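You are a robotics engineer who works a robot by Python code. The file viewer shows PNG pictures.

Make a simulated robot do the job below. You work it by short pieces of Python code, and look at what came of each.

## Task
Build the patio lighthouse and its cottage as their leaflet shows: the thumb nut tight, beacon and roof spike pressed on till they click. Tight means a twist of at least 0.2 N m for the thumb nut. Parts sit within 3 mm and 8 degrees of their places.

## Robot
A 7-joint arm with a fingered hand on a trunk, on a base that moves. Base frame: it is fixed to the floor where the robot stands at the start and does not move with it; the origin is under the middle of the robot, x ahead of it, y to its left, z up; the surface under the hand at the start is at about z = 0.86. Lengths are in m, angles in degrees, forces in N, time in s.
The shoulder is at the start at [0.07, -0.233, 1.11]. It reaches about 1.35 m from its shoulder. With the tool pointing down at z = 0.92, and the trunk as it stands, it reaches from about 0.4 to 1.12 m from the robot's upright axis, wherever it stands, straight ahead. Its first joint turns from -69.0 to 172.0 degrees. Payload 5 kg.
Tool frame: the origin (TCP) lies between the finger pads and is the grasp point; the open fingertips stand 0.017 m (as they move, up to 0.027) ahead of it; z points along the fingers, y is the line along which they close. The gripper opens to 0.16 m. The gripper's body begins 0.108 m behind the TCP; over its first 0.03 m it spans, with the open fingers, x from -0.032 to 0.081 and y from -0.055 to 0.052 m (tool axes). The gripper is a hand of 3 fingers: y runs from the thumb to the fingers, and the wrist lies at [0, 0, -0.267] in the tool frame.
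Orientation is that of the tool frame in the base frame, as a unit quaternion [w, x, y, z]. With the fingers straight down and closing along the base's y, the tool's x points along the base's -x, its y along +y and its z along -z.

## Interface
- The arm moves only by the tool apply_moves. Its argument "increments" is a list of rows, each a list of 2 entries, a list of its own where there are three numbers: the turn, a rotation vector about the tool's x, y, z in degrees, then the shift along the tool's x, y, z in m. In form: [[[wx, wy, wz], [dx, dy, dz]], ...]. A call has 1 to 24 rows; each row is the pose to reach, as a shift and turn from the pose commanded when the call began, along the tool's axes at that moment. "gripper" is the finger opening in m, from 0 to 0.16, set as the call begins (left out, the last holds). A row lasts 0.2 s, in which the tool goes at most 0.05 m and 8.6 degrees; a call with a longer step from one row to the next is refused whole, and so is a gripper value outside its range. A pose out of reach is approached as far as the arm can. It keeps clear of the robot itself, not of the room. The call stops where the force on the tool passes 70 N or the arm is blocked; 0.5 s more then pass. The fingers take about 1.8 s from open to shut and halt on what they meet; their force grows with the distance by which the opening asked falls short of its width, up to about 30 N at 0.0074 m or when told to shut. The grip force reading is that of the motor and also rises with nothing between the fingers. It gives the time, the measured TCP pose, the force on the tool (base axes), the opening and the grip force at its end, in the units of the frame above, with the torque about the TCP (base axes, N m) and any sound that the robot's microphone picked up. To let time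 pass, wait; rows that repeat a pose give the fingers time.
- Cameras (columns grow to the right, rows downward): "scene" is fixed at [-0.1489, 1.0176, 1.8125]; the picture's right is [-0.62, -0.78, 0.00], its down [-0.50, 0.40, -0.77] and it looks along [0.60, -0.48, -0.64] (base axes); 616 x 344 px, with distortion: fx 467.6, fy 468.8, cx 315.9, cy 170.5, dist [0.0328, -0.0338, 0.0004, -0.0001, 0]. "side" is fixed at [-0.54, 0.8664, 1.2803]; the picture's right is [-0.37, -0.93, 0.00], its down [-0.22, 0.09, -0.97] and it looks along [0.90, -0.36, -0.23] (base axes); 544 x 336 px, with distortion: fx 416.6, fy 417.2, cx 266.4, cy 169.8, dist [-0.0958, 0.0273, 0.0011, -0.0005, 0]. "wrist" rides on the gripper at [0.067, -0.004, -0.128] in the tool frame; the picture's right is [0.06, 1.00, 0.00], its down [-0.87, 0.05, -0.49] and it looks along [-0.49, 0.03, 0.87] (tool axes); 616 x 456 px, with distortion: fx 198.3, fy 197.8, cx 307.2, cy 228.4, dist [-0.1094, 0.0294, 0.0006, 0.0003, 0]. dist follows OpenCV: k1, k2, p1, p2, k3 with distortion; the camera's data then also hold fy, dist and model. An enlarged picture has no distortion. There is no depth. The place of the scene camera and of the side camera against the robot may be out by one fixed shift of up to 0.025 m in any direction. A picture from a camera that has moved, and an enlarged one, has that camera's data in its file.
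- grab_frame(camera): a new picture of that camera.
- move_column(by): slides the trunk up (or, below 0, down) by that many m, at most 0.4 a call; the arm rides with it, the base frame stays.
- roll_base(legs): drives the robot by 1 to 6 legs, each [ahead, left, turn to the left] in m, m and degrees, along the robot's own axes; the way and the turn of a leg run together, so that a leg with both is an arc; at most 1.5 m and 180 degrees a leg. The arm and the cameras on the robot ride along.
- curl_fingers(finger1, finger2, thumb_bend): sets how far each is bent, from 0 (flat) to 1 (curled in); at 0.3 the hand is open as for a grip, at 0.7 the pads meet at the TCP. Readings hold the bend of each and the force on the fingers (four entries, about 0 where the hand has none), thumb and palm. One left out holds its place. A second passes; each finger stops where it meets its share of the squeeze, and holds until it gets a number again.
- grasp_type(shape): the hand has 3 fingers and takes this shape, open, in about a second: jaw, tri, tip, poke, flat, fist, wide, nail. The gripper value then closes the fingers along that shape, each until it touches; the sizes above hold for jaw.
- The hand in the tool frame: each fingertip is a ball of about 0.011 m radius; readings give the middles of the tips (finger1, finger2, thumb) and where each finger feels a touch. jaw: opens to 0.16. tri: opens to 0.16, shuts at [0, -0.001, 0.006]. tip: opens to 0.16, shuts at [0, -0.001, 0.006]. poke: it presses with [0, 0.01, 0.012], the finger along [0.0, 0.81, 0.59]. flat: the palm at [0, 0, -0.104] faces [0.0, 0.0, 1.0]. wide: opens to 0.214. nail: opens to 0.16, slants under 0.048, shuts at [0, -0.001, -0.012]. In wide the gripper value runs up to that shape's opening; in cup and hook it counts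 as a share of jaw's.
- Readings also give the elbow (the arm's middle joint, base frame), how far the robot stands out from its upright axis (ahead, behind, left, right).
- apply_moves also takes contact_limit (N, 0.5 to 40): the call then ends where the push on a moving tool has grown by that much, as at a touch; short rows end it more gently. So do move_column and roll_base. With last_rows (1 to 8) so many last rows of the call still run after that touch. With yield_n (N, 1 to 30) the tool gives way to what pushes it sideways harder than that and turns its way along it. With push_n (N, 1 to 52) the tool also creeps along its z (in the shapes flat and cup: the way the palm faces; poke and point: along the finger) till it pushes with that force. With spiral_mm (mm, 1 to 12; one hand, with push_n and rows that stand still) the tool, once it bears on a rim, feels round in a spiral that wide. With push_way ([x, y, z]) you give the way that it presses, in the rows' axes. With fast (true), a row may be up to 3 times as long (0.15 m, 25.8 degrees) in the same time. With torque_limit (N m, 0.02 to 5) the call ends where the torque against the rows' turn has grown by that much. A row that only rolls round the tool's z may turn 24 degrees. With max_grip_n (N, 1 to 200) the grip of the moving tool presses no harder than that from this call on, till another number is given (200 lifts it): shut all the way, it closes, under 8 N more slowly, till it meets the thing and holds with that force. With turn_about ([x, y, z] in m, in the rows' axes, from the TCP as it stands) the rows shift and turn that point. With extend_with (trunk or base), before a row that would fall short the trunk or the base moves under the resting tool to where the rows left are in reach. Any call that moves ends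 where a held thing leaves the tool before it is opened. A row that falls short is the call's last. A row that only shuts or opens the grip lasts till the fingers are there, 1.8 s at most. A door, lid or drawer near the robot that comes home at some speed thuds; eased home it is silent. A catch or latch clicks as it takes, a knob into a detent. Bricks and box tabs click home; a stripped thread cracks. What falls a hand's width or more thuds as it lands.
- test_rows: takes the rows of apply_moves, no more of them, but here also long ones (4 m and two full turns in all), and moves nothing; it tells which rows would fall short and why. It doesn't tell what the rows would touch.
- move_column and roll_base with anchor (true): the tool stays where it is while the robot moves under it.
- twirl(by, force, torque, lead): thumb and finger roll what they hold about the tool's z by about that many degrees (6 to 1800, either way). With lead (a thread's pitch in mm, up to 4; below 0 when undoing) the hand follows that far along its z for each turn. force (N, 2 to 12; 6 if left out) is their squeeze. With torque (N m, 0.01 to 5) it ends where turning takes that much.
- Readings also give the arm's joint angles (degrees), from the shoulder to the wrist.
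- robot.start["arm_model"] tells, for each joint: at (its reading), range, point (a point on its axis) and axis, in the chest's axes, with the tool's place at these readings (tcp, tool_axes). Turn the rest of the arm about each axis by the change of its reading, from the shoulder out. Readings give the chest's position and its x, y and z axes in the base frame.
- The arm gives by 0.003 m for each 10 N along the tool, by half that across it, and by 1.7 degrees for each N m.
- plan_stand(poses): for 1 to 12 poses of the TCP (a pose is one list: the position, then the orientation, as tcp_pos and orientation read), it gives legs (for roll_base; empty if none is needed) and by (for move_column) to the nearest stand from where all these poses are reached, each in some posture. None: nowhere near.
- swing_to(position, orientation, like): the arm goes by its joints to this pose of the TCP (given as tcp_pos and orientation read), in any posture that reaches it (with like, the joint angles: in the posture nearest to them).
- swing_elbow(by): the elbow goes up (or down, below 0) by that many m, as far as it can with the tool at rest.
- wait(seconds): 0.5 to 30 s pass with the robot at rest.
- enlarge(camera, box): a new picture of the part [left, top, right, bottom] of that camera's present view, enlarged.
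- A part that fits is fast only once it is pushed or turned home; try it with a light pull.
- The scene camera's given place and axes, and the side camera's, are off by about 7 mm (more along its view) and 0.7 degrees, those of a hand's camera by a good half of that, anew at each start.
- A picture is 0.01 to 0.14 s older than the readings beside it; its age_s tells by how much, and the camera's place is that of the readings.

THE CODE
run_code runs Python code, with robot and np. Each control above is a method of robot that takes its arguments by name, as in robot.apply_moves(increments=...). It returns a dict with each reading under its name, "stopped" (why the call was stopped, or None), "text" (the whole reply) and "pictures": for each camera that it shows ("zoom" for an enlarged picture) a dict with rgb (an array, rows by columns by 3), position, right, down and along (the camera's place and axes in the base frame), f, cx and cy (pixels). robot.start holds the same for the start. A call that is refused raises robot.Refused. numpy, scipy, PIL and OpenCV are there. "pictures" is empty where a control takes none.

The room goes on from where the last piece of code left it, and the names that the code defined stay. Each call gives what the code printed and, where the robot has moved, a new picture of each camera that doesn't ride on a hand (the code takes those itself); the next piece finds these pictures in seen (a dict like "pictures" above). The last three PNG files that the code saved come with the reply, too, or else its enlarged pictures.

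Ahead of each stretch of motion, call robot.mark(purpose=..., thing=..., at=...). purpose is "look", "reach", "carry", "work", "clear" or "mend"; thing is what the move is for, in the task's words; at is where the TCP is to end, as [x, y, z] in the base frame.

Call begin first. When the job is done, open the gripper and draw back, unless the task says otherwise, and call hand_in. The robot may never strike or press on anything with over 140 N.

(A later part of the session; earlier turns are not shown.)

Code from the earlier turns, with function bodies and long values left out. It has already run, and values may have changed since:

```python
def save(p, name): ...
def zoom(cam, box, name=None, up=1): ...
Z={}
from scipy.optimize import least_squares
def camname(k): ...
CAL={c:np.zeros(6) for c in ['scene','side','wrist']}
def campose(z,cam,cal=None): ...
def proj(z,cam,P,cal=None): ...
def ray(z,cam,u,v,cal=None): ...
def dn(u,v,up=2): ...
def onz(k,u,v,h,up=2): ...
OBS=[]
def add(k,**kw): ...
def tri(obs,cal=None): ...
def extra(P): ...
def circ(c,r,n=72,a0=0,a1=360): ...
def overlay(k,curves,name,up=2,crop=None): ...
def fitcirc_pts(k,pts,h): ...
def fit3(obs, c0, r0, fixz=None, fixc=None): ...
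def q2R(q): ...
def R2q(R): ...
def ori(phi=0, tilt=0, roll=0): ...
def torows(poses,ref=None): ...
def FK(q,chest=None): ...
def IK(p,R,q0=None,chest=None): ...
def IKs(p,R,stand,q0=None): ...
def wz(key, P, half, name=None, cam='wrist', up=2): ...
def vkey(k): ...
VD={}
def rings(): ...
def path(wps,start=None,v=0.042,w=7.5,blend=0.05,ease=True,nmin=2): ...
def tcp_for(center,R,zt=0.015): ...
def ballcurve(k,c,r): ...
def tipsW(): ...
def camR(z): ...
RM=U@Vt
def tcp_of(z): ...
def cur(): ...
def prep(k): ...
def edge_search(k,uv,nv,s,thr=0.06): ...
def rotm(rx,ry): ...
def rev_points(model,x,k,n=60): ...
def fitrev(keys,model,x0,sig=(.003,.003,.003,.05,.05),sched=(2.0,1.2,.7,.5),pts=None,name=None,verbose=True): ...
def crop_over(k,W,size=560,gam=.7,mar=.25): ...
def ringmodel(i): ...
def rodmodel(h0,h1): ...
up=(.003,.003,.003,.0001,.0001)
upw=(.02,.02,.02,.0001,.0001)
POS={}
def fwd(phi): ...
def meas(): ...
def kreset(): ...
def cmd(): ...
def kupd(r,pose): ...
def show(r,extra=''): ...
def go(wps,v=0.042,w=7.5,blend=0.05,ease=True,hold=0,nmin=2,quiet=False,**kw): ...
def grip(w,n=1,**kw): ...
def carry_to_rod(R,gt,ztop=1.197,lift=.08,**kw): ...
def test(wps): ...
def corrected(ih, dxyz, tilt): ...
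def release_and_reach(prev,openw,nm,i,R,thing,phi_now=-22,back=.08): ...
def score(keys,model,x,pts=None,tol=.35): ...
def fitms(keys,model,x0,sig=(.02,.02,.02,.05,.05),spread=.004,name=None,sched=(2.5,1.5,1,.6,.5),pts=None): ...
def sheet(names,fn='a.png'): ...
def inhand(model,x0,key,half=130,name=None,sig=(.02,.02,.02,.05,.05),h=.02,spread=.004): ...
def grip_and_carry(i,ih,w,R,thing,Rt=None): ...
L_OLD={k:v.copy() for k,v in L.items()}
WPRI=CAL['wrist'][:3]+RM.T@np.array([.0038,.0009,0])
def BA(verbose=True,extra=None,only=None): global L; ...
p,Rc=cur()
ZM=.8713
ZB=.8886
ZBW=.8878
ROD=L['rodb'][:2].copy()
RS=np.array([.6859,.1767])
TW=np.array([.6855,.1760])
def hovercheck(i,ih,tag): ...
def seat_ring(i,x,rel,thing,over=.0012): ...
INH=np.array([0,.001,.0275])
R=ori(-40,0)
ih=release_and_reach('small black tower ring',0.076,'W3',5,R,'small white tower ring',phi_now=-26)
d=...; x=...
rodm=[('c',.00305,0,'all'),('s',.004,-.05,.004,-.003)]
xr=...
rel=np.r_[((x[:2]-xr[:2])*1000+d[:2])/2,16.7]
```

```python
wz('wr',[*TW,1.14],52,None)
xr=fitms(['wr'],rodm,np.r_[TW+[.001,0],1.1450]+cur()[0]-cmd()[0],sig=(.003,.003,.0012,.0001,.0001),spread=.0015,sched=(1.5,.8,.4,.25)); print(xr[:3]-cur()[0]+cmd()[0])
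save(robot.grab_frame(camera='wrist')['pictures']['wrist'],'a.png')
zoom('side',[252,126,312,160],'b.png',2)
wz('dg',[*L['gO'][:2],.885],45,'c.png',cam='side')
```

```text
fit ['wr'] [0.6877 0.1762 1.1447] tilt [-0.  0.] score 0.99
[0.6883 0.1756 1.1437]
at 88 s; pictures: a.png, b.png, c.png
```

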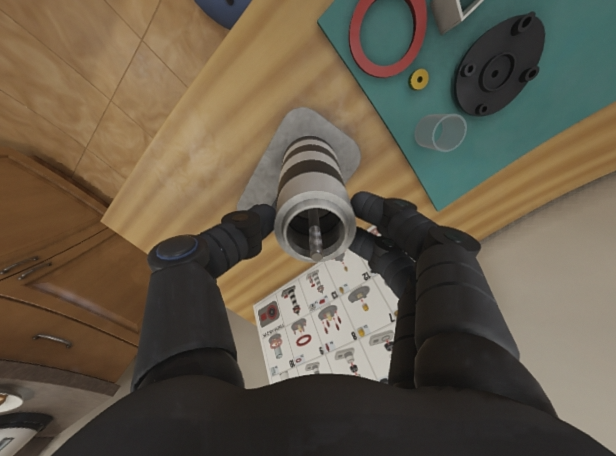

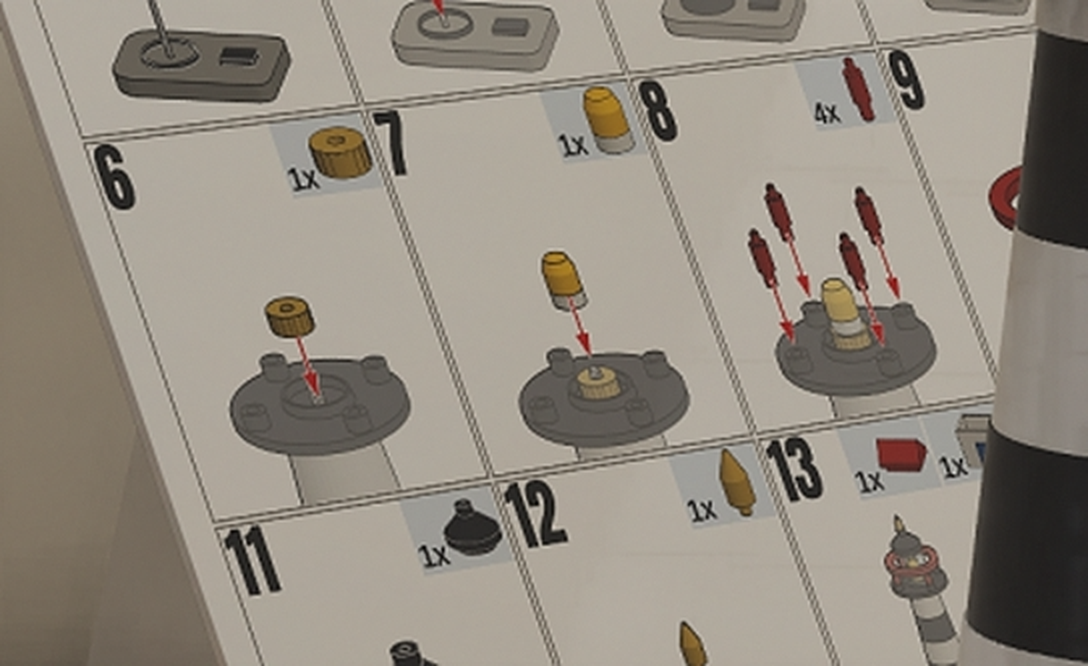

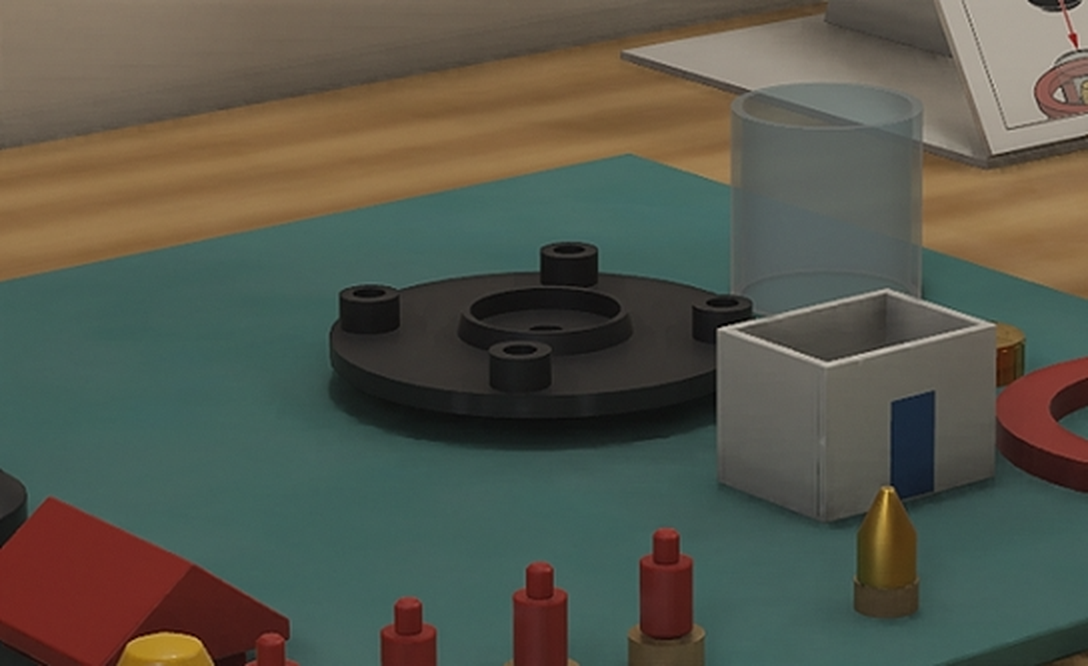

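```python
p,Rc=cmd()
G=L['gO'].copy()
robot.mark(purpose='clear',thing='small white tower ring',at=(p+[0,0,.08]).tolist())
grip(0.076)
R=ori(-30,0); g=np.array([*G[:2],ZM+.0188])
robot.mark(purpose='reach',thing='gallery',at=g.tolist())
r=go([(p+[0,0,.085],Rc),([.675,.28,1.185],Rc),(g+[0,0,.14],R),(g+[0,0,.025],R)],blend=.03,gripper=.126)
def gal_points(model,x,k):
    P,T=rev_points(model['rev'],x,k)
    a=np.linspace(0,2*np.pi,16,endpoint=False)
    for j in range(4):
        an=np.radians(model['yaw']+90*j); c=np.array([np.cos(an),np.sin(an)])*.047
        P=np.vstack([P,np.c_[c[0]+model['rh']*np.cos(a),c[1]+model['rh']*np.sin(a),np.full(16,.0088)]]); T=np.vstack([T,np.c_[-np.sin(a),np.cos(a),0*a]])
    return P,T
wz('wga',G,150,'a.png')
print(r['fingertips'])
```

```text
t=88.7 stop=None p=[0.6868 0.1736 1.1037] zax=[-0.003  0.012 -1.   ] yaw=-25.2 F=[-0.23, -0.29, 1.02] T=[0.0, 0.0, 0.0] gap=0.0748 gf=0.1 ff=[0.1, 0.1, 0.1, 0.0, 0.0, 0.1] j=[132, 55, -134, 115, -73, 17, 109]
t=92.3 stop=None p=[0.6604 0.4924 0.9133] zax=[-0.002  0.003 -1.   ] yaw=-30.1 F=[-0.1, 0.6, -0.9] T=[0.0, -0.01, -0.04] gap=0.1232 gf=0.1 ff=[0.1, 0.0, 0.0, 0.1, 0.1, 0.0] j=[106, 24, -126, 95, -60, 12, 130]
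   err mm [ 0.   0.8 -1.2] deg [ 0.05  0.03 -0.03]
[[0.015, 0.0732, 0.006], [-0.0155, 0.0729, 0.0055], [0.0006, -0.0749, 0.0053]]
at 92 s; pictures: scene, side, a.png
```

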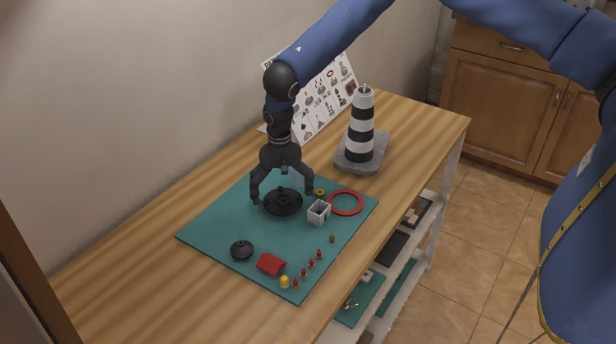

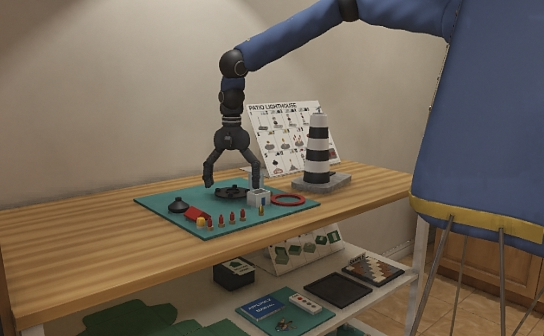

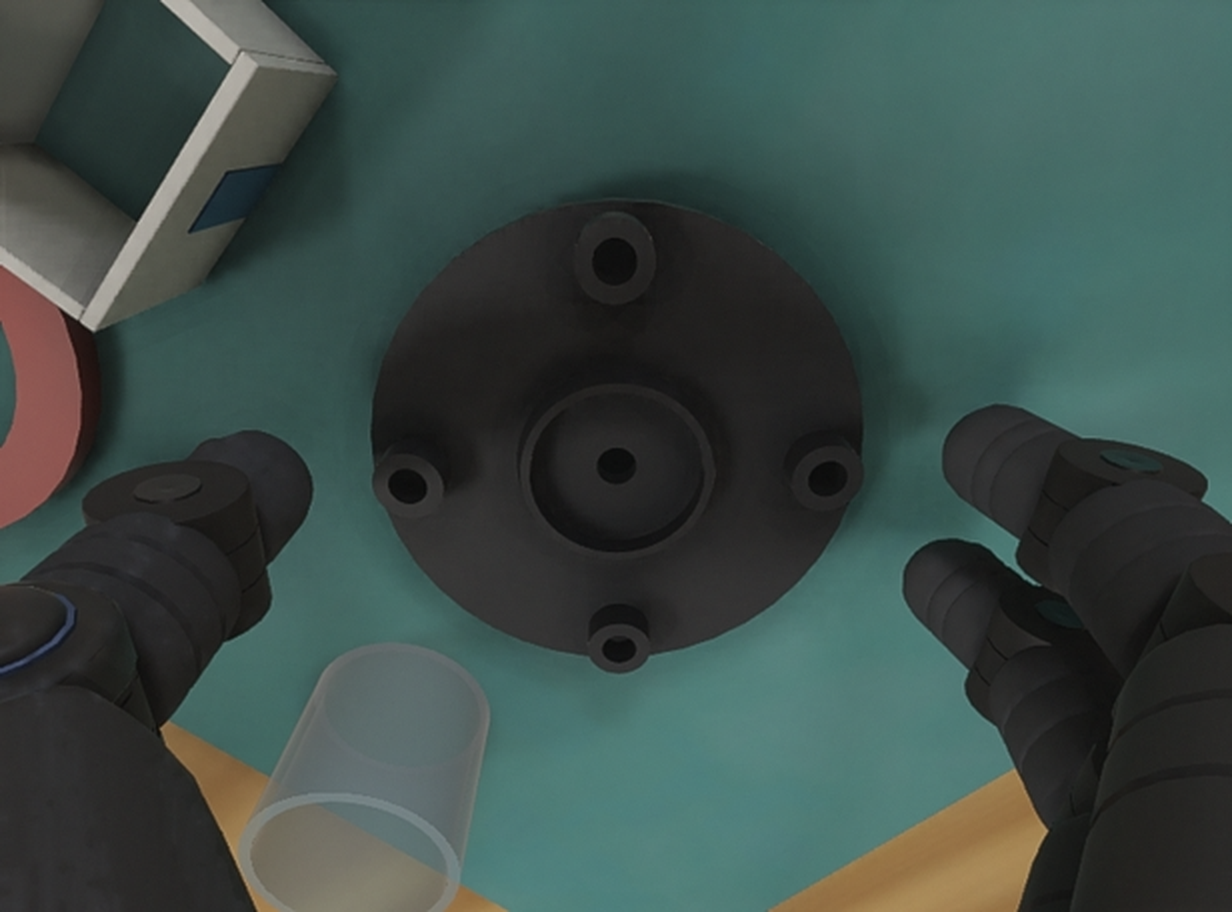

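```python
wz('wgb',G,75,None)
print('hole',fit3([('wga',[(616,447),(636,465),(616,483),(597,465)])],G,.004,fixz=G[2]))
print('sock',fit3([('wga',[(614,237),(636,260),(614,284),(592,260)])],L['gC'],.004,fixz=L['gC'][2]))
print('sock out',fit3([('wga',[(614,213),(655,259),(614,304),(574,260)])],L['gC'],.007,fixz=L['gC'][2]))
print('rim',fit3([('wga',[(616,202),(863,430),(372,430),(560,649),(680,646)])],G,.056,fixz=G[2]))
print('ring in',fit3([('wga',[(616,392),(704,472),(616,551),(530,475)])],G,.02,fixz=G[2]+.006))
GM=dict(rev=[('c',.0564,0,'all'),('c',.0042,0,'all'),('c',.0196,.006,'all')],yaw=-25.5,rh=.0040)
x=fitms(['wga'],GM,np.r_[G+cur()[0]-cmd()[0]],sig=upw,pts=gal_points,name='a.png',spread=.002)
p,Rc=cur(); ih=Rc.T@(x[:3]-p); print(ih, cmd()[0]+cmd()[1]@ih)
wz('dga',[*G[:2],.90],52,None,cam='side'); overlay('dga',[ballcurve('dga',cmd()[0]+cmd()[1]@np.array(t),.011) for t in r['fingertips']],'b.png')
```

```text
hole (array([0.6602, 0.4915, 0.8857, 0.0046]), 0.04)
sock (array([0.6181, 0.5115, 0.8945, 0.0042]), 0.09)
sock out (array([0.6179, 0.5116, 0.8945, 0.008 ]), 0.69)
rim (array([0.6602, 0.4917, 0.8857, 0.0561]), 0.36)
ring in (array([0.6602, 0.4915, 0.8917, 0.0196]), 0.11)
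fit ['wga'] [0.6602 0.4914 0.8858] tilt [-0. -0.] score 0.9
[-0.     -0.0005  0.0272] [0.6601 0.4915 0.8868]
at 92 s; pictures: a.png, b.png
```

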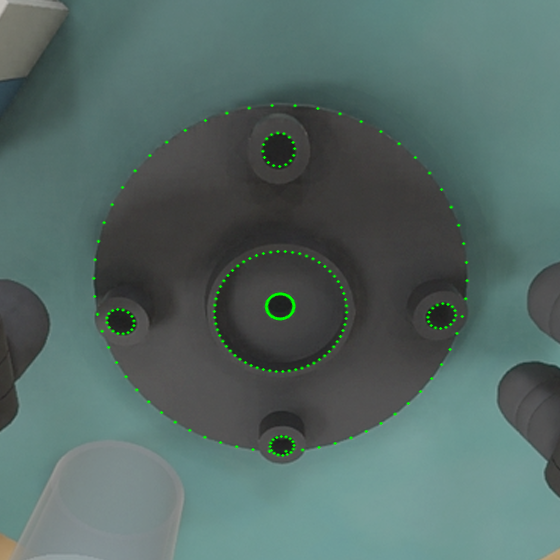

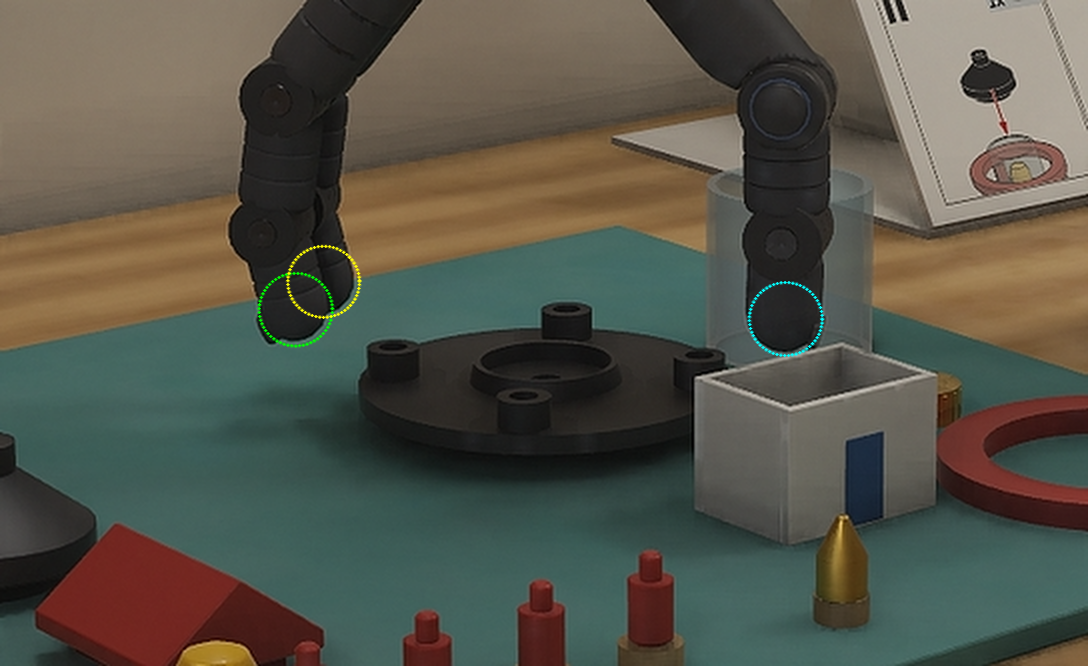

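```python
GM=dict(rev=[('c',.0561,0,'all'),('c',.0046,0,'all'),('c',.0196,.006,'all')],yaw=-25.5,rh=.0042)
p,Rc=cmd(); g=p+Rc@np.array([0,-.0003,.0232])
r=go([(g,R)],v=.006,contact_limit=4)
r=grip(0.1065); print(r['fingertips'])
def galhand(key,ih,name='a.png'):
    p,Rc=cur(); wz(key,p+Rc@ih,150,None); x=fitms([key],GM,p+Rc@ih,pts=gal_points,name=name,spread=.003)
    return Rc.T@(x[:3]-p),x
ih,x=galhand('wgc',np.array([0,0,.004])); print(ih)
wz('dga',[*G[:2],.90],52,'b.png',cam='side')
```

```text
t=93.9 stop=None p=[0.6609 0.4918 0.8907] zax=[-0.001  0.005 -1.   ] yaw=-30.1 F=[-0.4, 0.1, -0.3] T=[0.0, 0.01, -0.01] gap=0.1232 gf=0.1 ff=[0.1, 0.0, 0.0, 0.1, 0.0, 0.0] j=[104, 24, -127, 94, -58, 11, 130]
   err mm [0.3 0.  0. ] deg [ 0.08  0.01 -0.02]
t=95.4 stop=None p=[0.66   0.4926 0.8915] zax=[-0.002  0.002 -1.   ] yaw=-30.1 F=[0.11, 0.06, 0.41] T=[-0.07, 0.0, 0.01] gap=0.1041 gf=4.2 ff=[3.3, 4.1, 0.0, 0.0, 6.9, 0.0] j=[104, 24, -127, 94, -58, 11, 130]
   > touch: [[0.0142, 0.0528, 0.0086], [-0.0119, 0.0547, 0.0093], [0.0014, -0.0574, 0.0088]]
[[0.0142, 0.0609, 0.0071], [-0.0142, 0.0627, 0.0072], [0.0002, -0.0669, 0.005]]
fit ['wgc'] [0.6597 0.4918 0.8861] tilt [-0.3 -0. ] score 0.83
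[ 0.0011 -0.0011  0.0054]
at 95 s; pictures: scene, side, a.png, b.png
```

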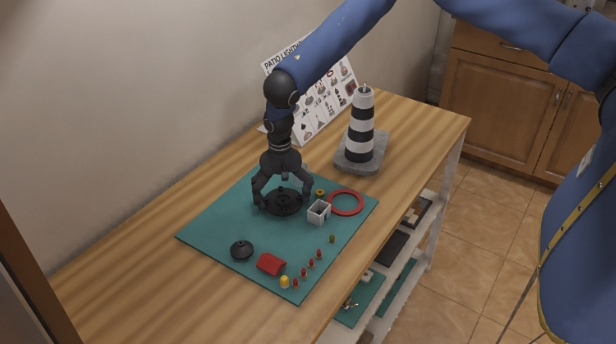

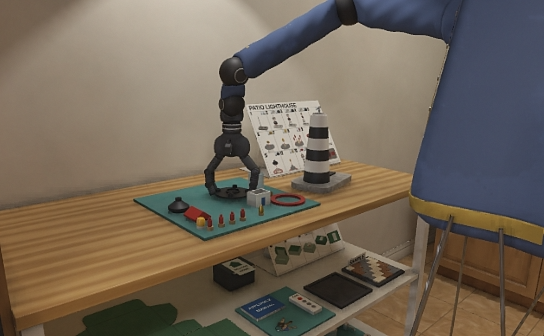

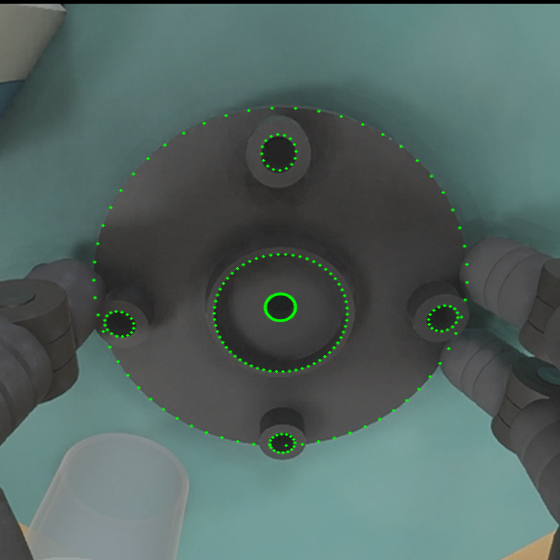

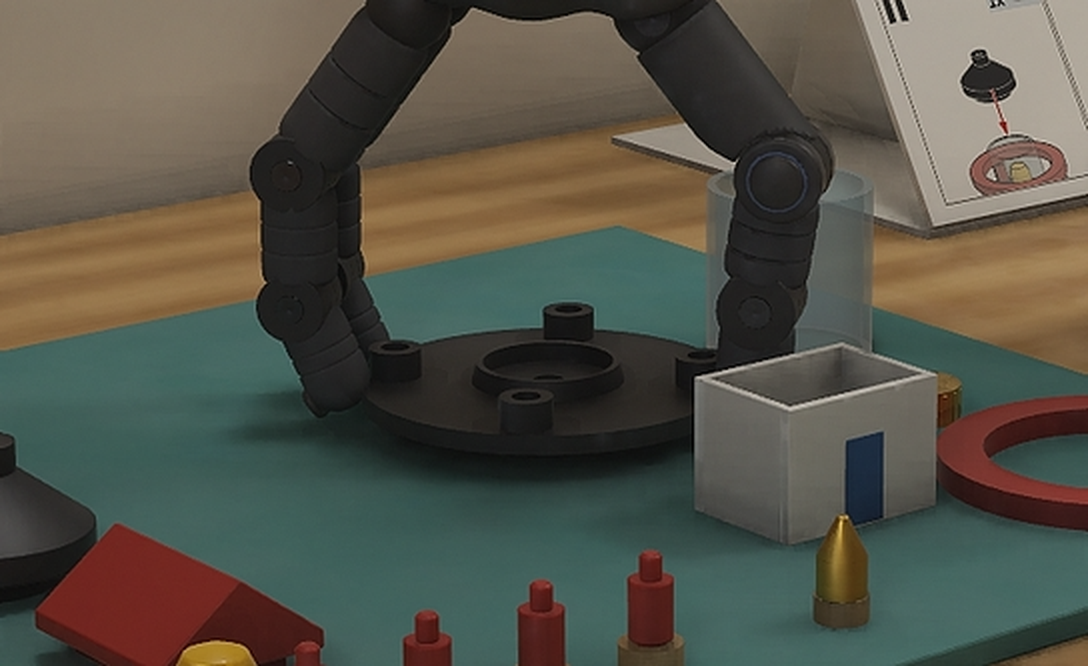

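```python
p,Rc=cmd(); Rt=ori(-14.5,0); TW=np.array([.6865,.1760]); ZT=1.1452
gt=np.array([*TW,1.1295])-Rt@ih
robot.mark(purpose='carry',thing='gallery',at=gt.tolist())
r=go([(p+[0,0,.06],Rc)],v=.025,gripper=.1033); print(r['fingertips'])
ih,x=galhand('wgc',ih); print(ih)
```

```text
t=97.1 stop=None p=[0.661  0.4921 0.9526] zax=[-0.002  0.005 -1.   ] yaw=-30.1 F=[0.1, 0.4, -0.3] T=[0.02, -0.04, 0.0] gap=0.104 gf=0.0 ff=[0.1, 0.0, 0.1, 0.1, 0.0, 0.1] j=[108, 24, -125, 96, -61, 13, 130]
   err mm [0.2 0.  0.5] deg [ 0.04  0.01 -0.01]
[[0.0142, 0.0609, 0.0071], [-0.0149, 0.0616, 0.0057], [-0.0002, -0.0638, 0.005]]
fit ['wgc'] [0.6584 0.4934 0.9449] tilt [ 1.4 -0.1] score 0.19
[ 0.0031 -0.001   0.0074]
at 97 s; pictures: scene, side, a.png
```

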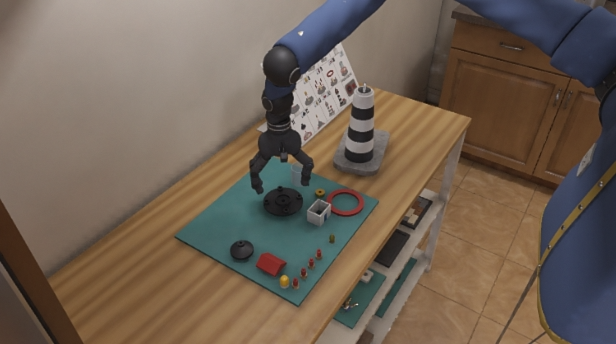

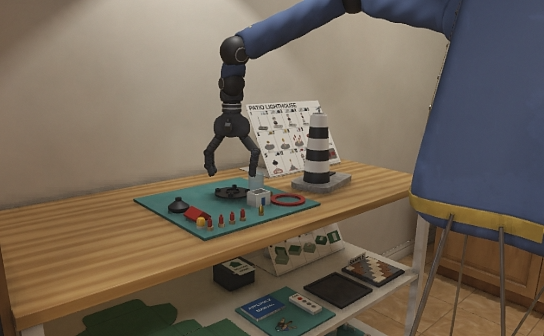

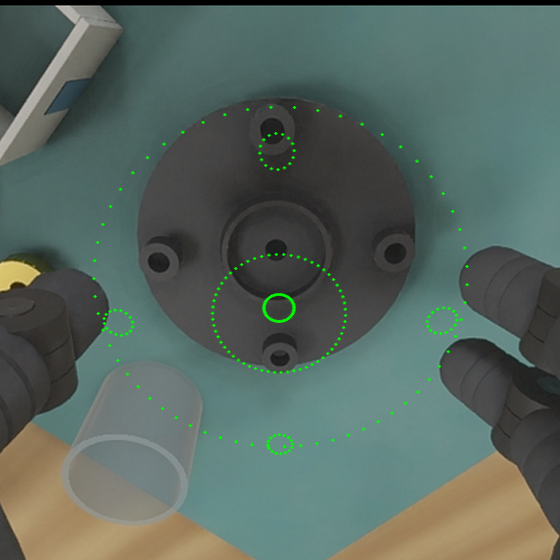

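```python
p,Rc=cur(); x=fitms(['wgc'],GM,G+cur()[0]-cmd()[0],sig=upw,pts=gal_points,spread=.003); ih=Rc.T@(x[:3]-p); print(ih)
p,Rc=cmd(); g=p+Rc@(ih-[0,-.001,.0045]); print(g)
robot.mark(purpose='mend',thing='gallery',at=g.tolist())
r=go([(g,R)],v=.016,gripper=.124)
r=grip(0.1025); print(r['fingertips'])
ih,x=galhand('wgc',np.array([0,-.001,.0045])); print(ih)
```

```text
fit ['wgc'] [0.6604 0.4921 0.887 ] tilt [-0. -0.] score 0.75
[ 0.0005 -0.0013  0.0653]
[0.6599 0.4922 0.8907]
t=98.6 stop=None p=[0.6606 0.4922 0.8907] zax=[ 0.001 -0.003 -1.   ] yaw=-30.1 F=[-0.2, -0.1, -0.2] T=[-0.04, 0.04, 0.01] gap=0.1223 gf=0.0 ff=[0.0, 0.0, 0.1, 0.0, 0.0, 0.0] j=[104, 23, -126, 94, -59, 10, 130]
   err mm [0.2 0.  0. ] deg [-0.04 -0.02 -0.02]
t=99.7 stop=None p=[0.661  0.4925 0.8909] zax=[ 0.001 -0.003 -1.   ] yaw=-30.1 F=[0.21, 0.18, 0.03] T=[-0.11, 0.06, 0.0] gap=0.104 gf=19.1 ff=[7.3, 7.4, 0.1, 0.0, 14.1, 0.0] j=[104, 23, -126, 94, -59, 10, 130]
   > touch: [[0.014, 0.0523, 0.008], [-0.0116, 0.054, 0.0074], [0.0007, -0.0565, 0.0085]]
[[0.015, 0.0593, 0.0076], [-0.015, 0.0619, 0.0054], [0.0, -0.0644, 0.0053]]
fit ['wgc'] [0.6605 0.4919 0.8859] tilt [ 0.1 -0.2] score 0.76
[ 0.0011 -0.0011  0.0044]
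at 100 s; pictures: scene, side, a.png
```

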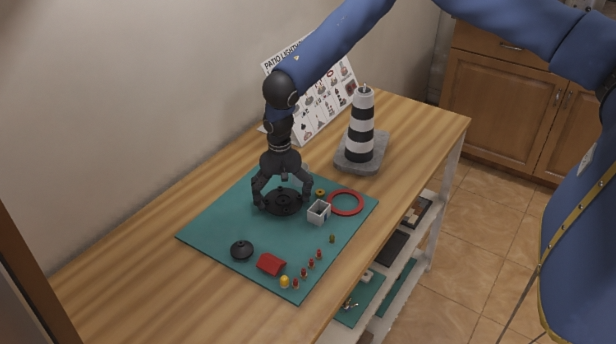

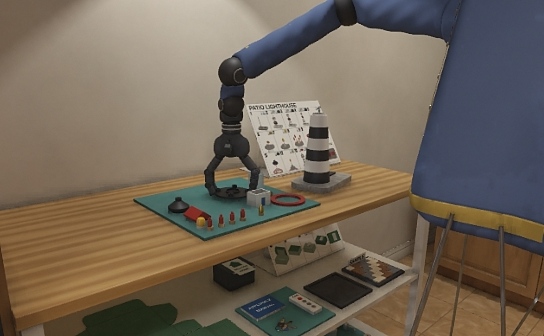

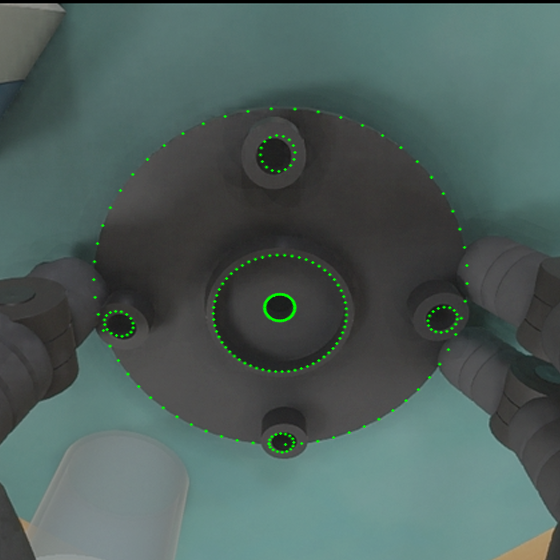

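```python
def gal_yaw(keys,x,y0,span=3):
    best=max(((score(keys,dict(rev=[('c',.0046,0,'all')],yaw=y,rh=.0042),x,gal_points,tol=.2),-abs(y-y0),y) for y in np.arange(y0-span,y0+span+.01,.2)))
    return best[2],best[0]
y,s=gal_yaw(['wgc'],x,-25.5); print(y,s)
Rt=ori(-30+(-10-y),0)
gt=np.array([*TW,1.1295])-Rt@ih
robot.mark(purpose='carry',thing='gallery',at=gt.tolist())
r=carry_to_rod(Rt,gt+[0,0,.039],ztop=1.188,lift=.09,v=.036); print(r['fingertips'])
GM['yaw']=-10
ih,x=galhand('wgc',ih); print(ih, cmd()[0]+cmd()[1]@ih)
wz('dgb',[*TW,1.15],45,'b.png',cam='side'); wz('sgb',[*TW,1.14],52,'c.png',cam='scene')
```

```text
-24.500000000000014 0.6693548387096774
t=101.7 stop=stopped in row 8: the held thing left the tool; the commanded pose is now the measured one p=[0.669  0.4294 1.0436] zax=[ 0.001  0.002 -1.   ] yaw=-25.2 F=[0.4, 1.3, -0.4] T=[-0.03, -0.04, 0.01] gap=0.1022 gf=0.1 ff=[0.1, 0.1, 0.0, 0.1, 0.1, 0.0] j=[117, 31, -125, 103, -65, 18, 124]
   > stopped in row 8: the held thing left the tool; the commanded pose is now the measured one
   err mm [ -18.8  252.6 -129.3] deg [ 0.12 -0.02 -9.73]
[[0.0157, 0.062, 0.007], [-0.0145, 0.0603, 0.0059], [0.0002, -0.0629, 0.0045]]
fit ['wgc'] [0.668  0.4288 1.0382] tilt [-1.4  1.3] score 0.19
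[ 0.0015 -0.0015  0.0049] [0.6669 0.4287 1.0387]
at 102 s; pictures: scene, side, a.png, b.png, c.png
```

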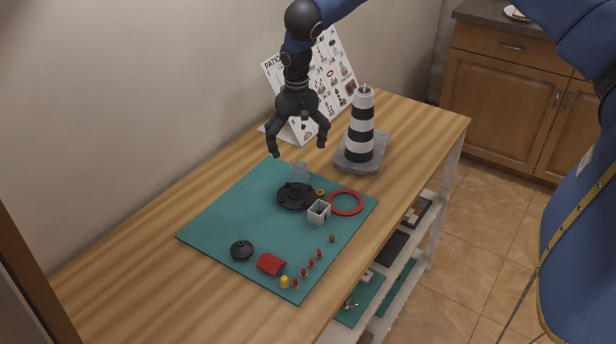

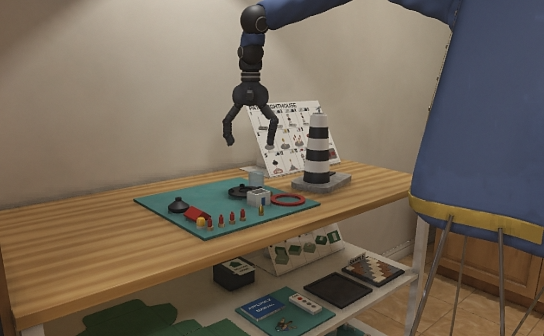

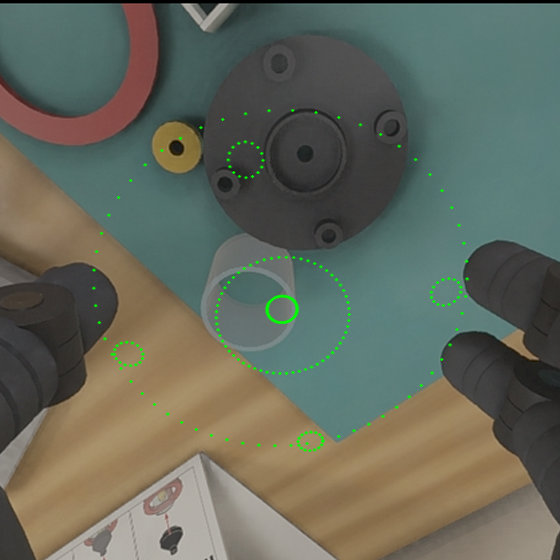

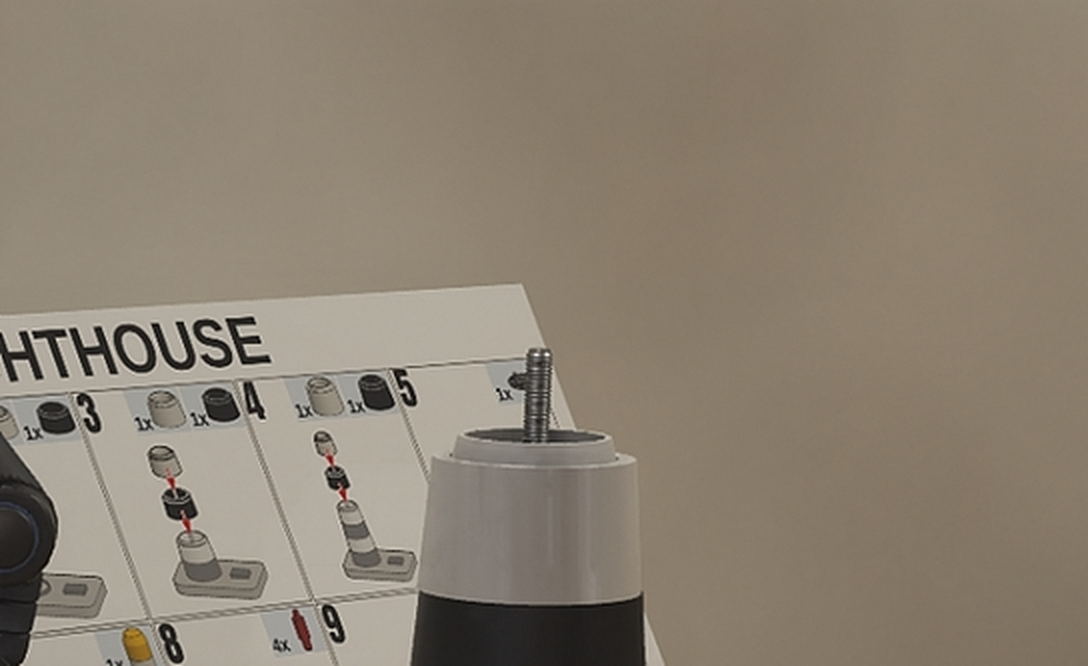

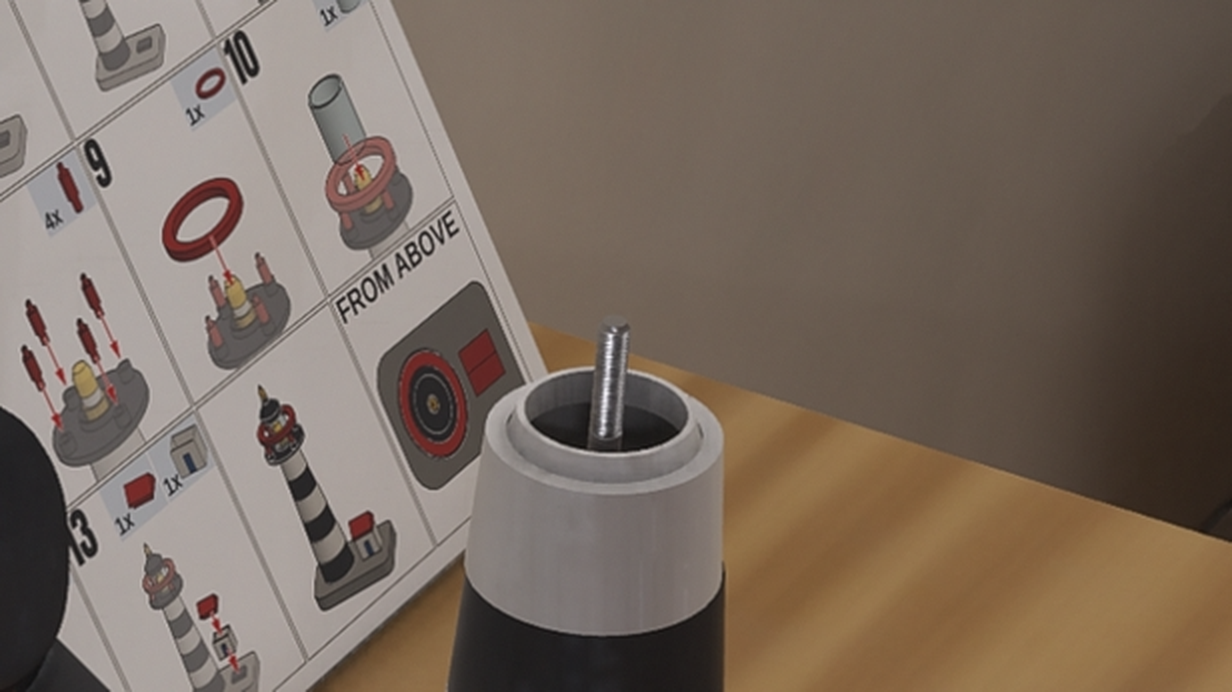

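```python
print(r['text'][-400:])
wz('wm1',[.66,.43,.88],85,'a.png')
wz('sm1',[.66,.43,.89],55,'b.png',cam='scene')
wz('dm1',cmd()[0],45,None,cam='side'); overlay('dm1',[ballcurve('dm1',cmd()[0]+cmd()[1]@np.array(t),.011) for t in r['fingertips']],'c.png')
```

```text
allow a turn about the tool's z of: [50.0, -300.0]
trunk travel left (down, up): [-0.749, 0.191]
robot x, y, heading: [-0.1021, 0.1943, 30.1]
stands out: [0.875, 0.28, 0.28, 0.597]
chest position: [-0.092, 0.1948, 1.3583]
chest axes: [[0.8631, 0.505, -0.0064], [-0.505, 0.8631, 0.0025], [0.0068, 0.0011, 1.0]]
stopped in row 8: the held thing left the tool; the commanded pose is now the measured one
at 102 s; pictures: a.png, b.png, c.png
```

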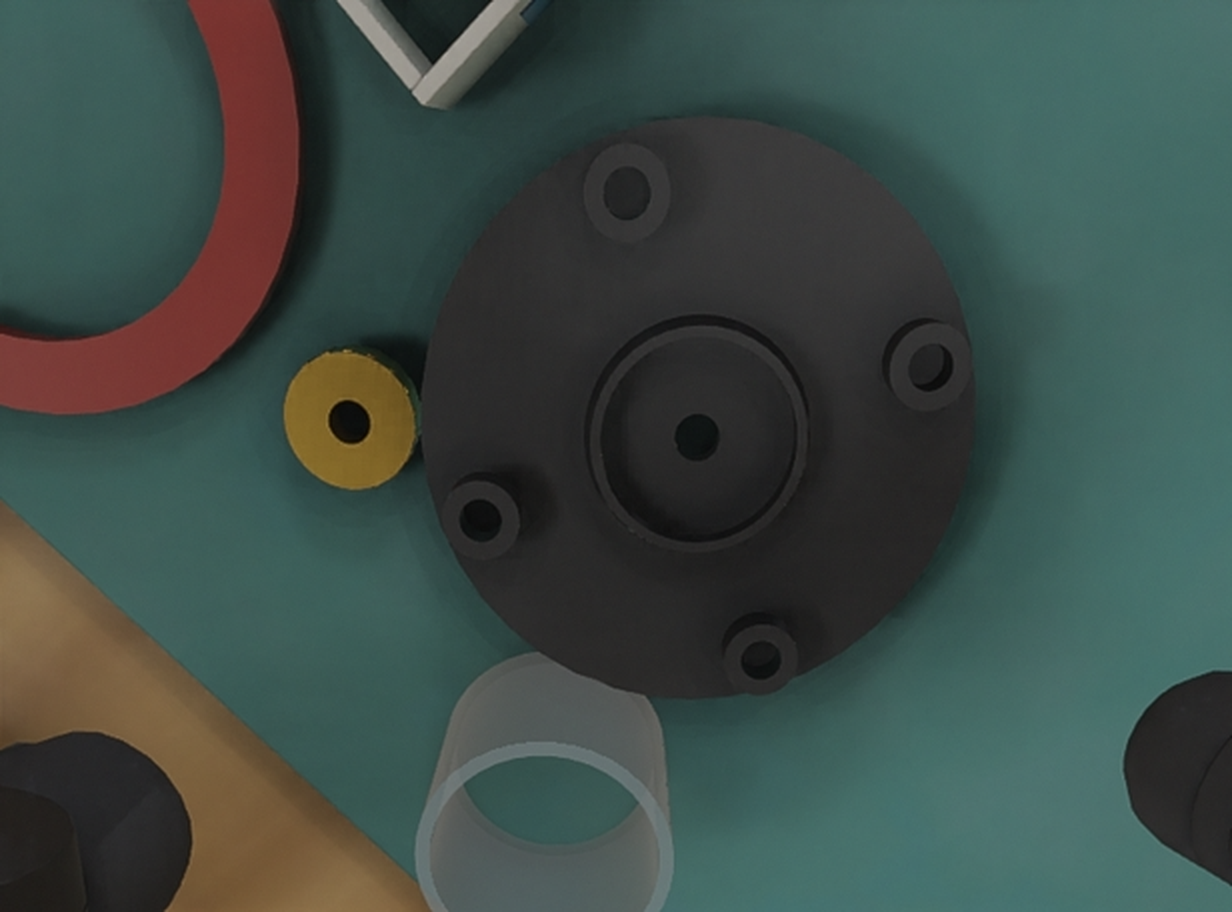

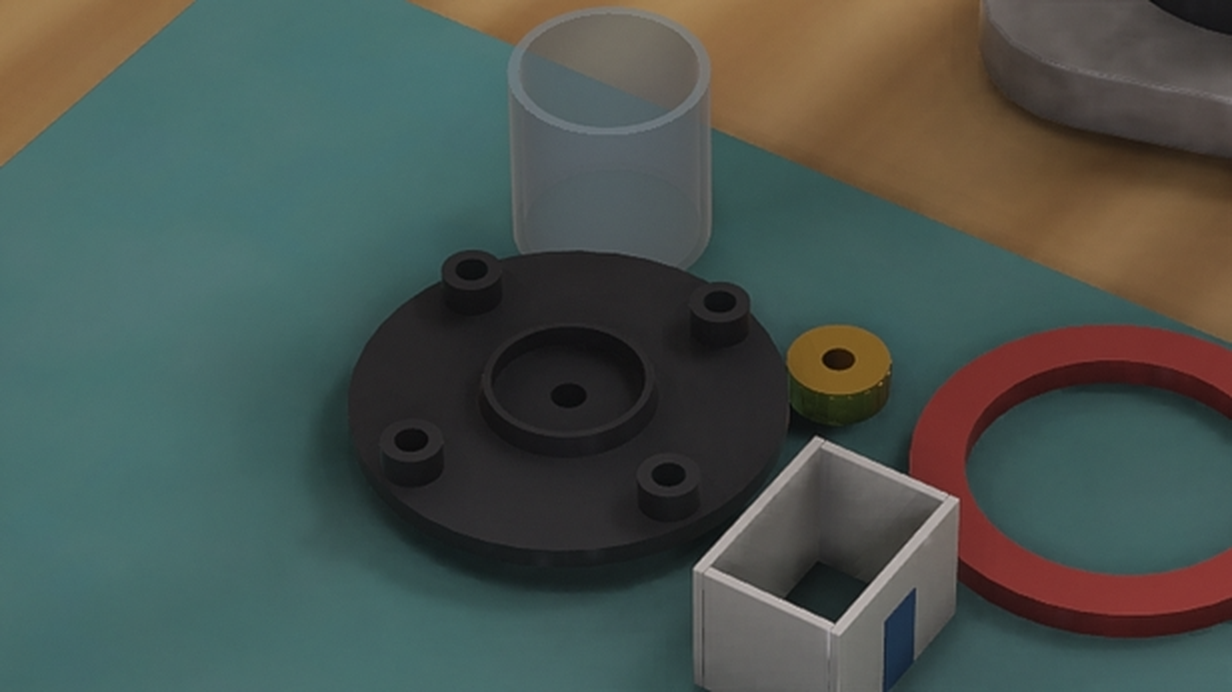

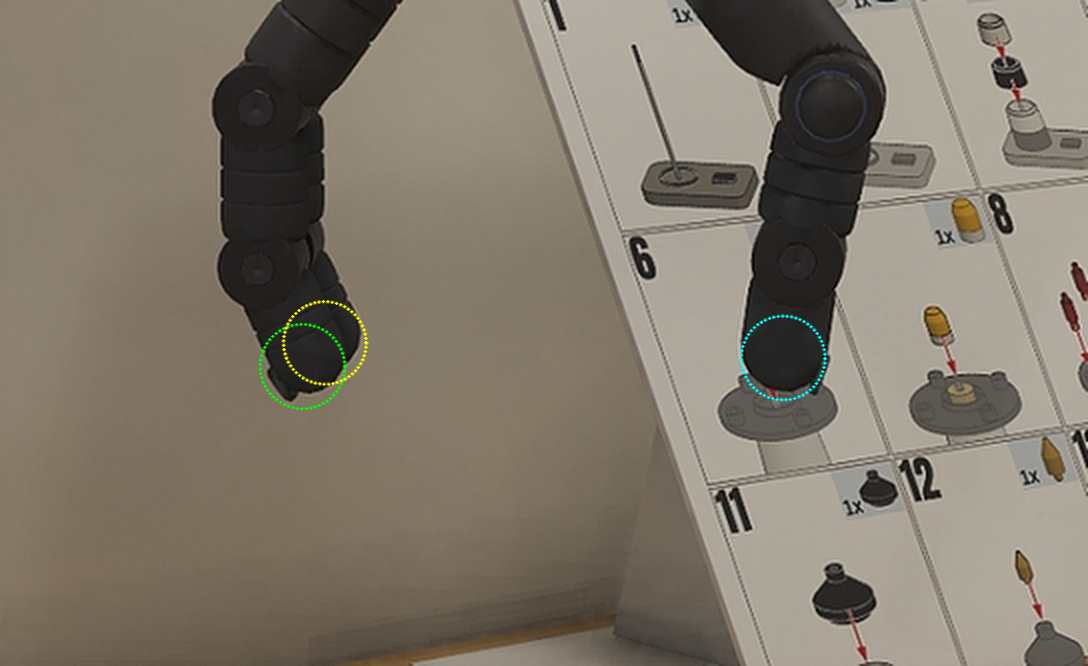

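```python
L_OLD={k:v.copy() for k,v in L.items()}
WPRI=CAL['wrist'][:3]+RM.T@np.array([-.0005,0,.0026])
src=None
def BA2():
    global extra
    BA(extra=extra)
# hold the wrist z prior tightly by over-setting, then fix exactly
W0=WPRI.copy(); BA(extra=extra); print('tool-frame miss',RM@(CAL['wrist'][:3]-W0)*1000)
for n in ('rodb','rodt','gO','nut','p1','roofh','mFR'): print(n,L[n],((L[n]-L_OLD[n])*1000).round(1))
pts={'o':(697,437),'a':(627,193),'b':(930,366),'c':(761,660),'d':(481,519)}
S={'o':(569,395),'a':(669,474),'b':(411,439),'c':(471,269),'d':(720,301)}
for n in pts:
    P=tri([('wm1',*dn(*pts[n])),('sm1',*dn(*S[n]))]); print(n,P)
print('nut',tri([('wm1',*dn(349,421)),('sm1',*dn(838,359))]),L['nut'])
print('glass',fit3([('sm1',[(508,70),(609,7),(710,72),(609,134)]),('wm1',[(415,853),(545,742),(673,857)])],[.712,.392,.925],.0266))
print('glass before',fit3([('s2',[(624,222),(716,163),(804,217),(712,277)]),('d5',[(642,186),(740,163),(836,186),(740,209)]),('d2',[(158,68),(255,43),(352,66),(255,89)])],[.712,.392,.925],.0266))
print({n:L[n] for n in ('cBR','cBL','cFR','cFL')})
```

```text
scene [ 2.6186 13.0977  0.1903] [-0.1354 -0.1409 -0.7223]
side [ 0.0537 17.6431 -3.1025] [-0.2719  0.3364 -0.5933]
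wrist [-2.7644 -4.3166 -2.0339] [-0.5422 -0.1676  0.0187]
[0.3538 0.626  1.4744] [0.39 1.09 0.52] [ 0.03 -0.05  0.01]
[0.5858 0.7403 1.0581] [-0.79  0.16 -1.09] [ 0.02  0.05 -0.06]
[0.6124 0.1457 1.2257] [-0.16 -0.59  0.41] [-0.09 -0.   -0.05]
[0.6124 0.146  1.4746] [-0.34  0.43  0.31] [-0.04 -0.03  0.11]
rms 0.38980145122262067
tool-frame miss [-0.0349 -0.0272 -0.2773]
rodb [0.6875 0.1759 0.8865] [ 0.6 -0.1 -2. ]
rodt [0.6875 0.176  1.1437] [ 0.6 -0.1 -2.1]
gO [0.6612 0.4909 0.8837] [ 0.8 -0.2 -2. ]
nut [0.6281 0.3818 0.8808] [ 0.8 -0.1 -2. ]
p1 [0.445  0.5312 0.9023] [ 0.9 -0.1 -2.1]
roofh [0.5785 0.6767 0.9082] [ 1.  -0.2 -2.1]
mFR [0.5046 0.2613 0.8689] [ 0.7 -0.  -2. ]
o [0.6572 0.4482 0.8842]
a [0.6107 0.4509 0.8927]
b [0.66   0.4948 0.8932]
c [0.7037 0.4455 0.8936]
d [0.6541 0.4018 0.8935]
nut [0.6284 0.3826 0.8809] [0.6281 0.3818 0.8808]
glass (array([0.7163, 0.391 , 0.9257, 0.0265]), 0.75)
glass before (array([0.7113, 0.3927, 0.9248, 0.0268]), 0.27)
{'cBR': array([0.5848, 0.4238, 0.9093]), 'cBL': array([0.5663, 0.4762, 0.9092]), 'cFR': array([0.546 , 0.4099, 0.9091]), 'cFL': array([0.5273, 0.4624, 0.9093])}
at 102 s; pictures: none, as the robot has not moved
```

```python
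ZM=.8693; ZB=.8866; ROD=L['rodb'][:2].copy(); TW=np.array([.6872,.1759]); ZT=1.1433
G=np.array([.6572,.4482,.8837]); GM['yaw']=-3.4
R=ori(2,0); g=np.array([*G[:2],ZM+.017])+R@[0,.001,0]
robot.mark(purpose='mend',thing='gallery',at=g.tolist())
r=go([(g+[0,0,.085],R),(g+[0,0,.012],R)],v=.03,gripper=.123,blend=.03)
wz('wga',G,150,'a.png'); x=fitms(['wga'],GM,G+cur()[0]-cmd()[0],sig=upw,pts=gal_points,spread=.003); p,Rc=cur(); ih=Rc.T@(x[:3]-p); print(ih)
```

```text
t=104.0 stop=None p=[0.6567 0.4479 0.8998] zax=[ 0.005 -0.002 -1.   ] yaw=1.8 F=[-0.1, -0.2, -0.2] T=[0.02, 0.01, -0.03] gap=0.119 gf=0.0 ff=[0.0, 0.0, 0.0, 0.0, 0.0, 0.0] j=[106, 28, -127, 99, -59, 9, 98]
   err mm [-0.3 -0.7  0.9] deg [-0.05 -0.16 -0.1 ]
fit ['wga'] [0.6569 0.4477 0.8839] tilt [ 0. -0.] score 0.86
[ 0.0006 -0.0005  0.0157]
at 104 s; pictures: scene, side, a.png
```

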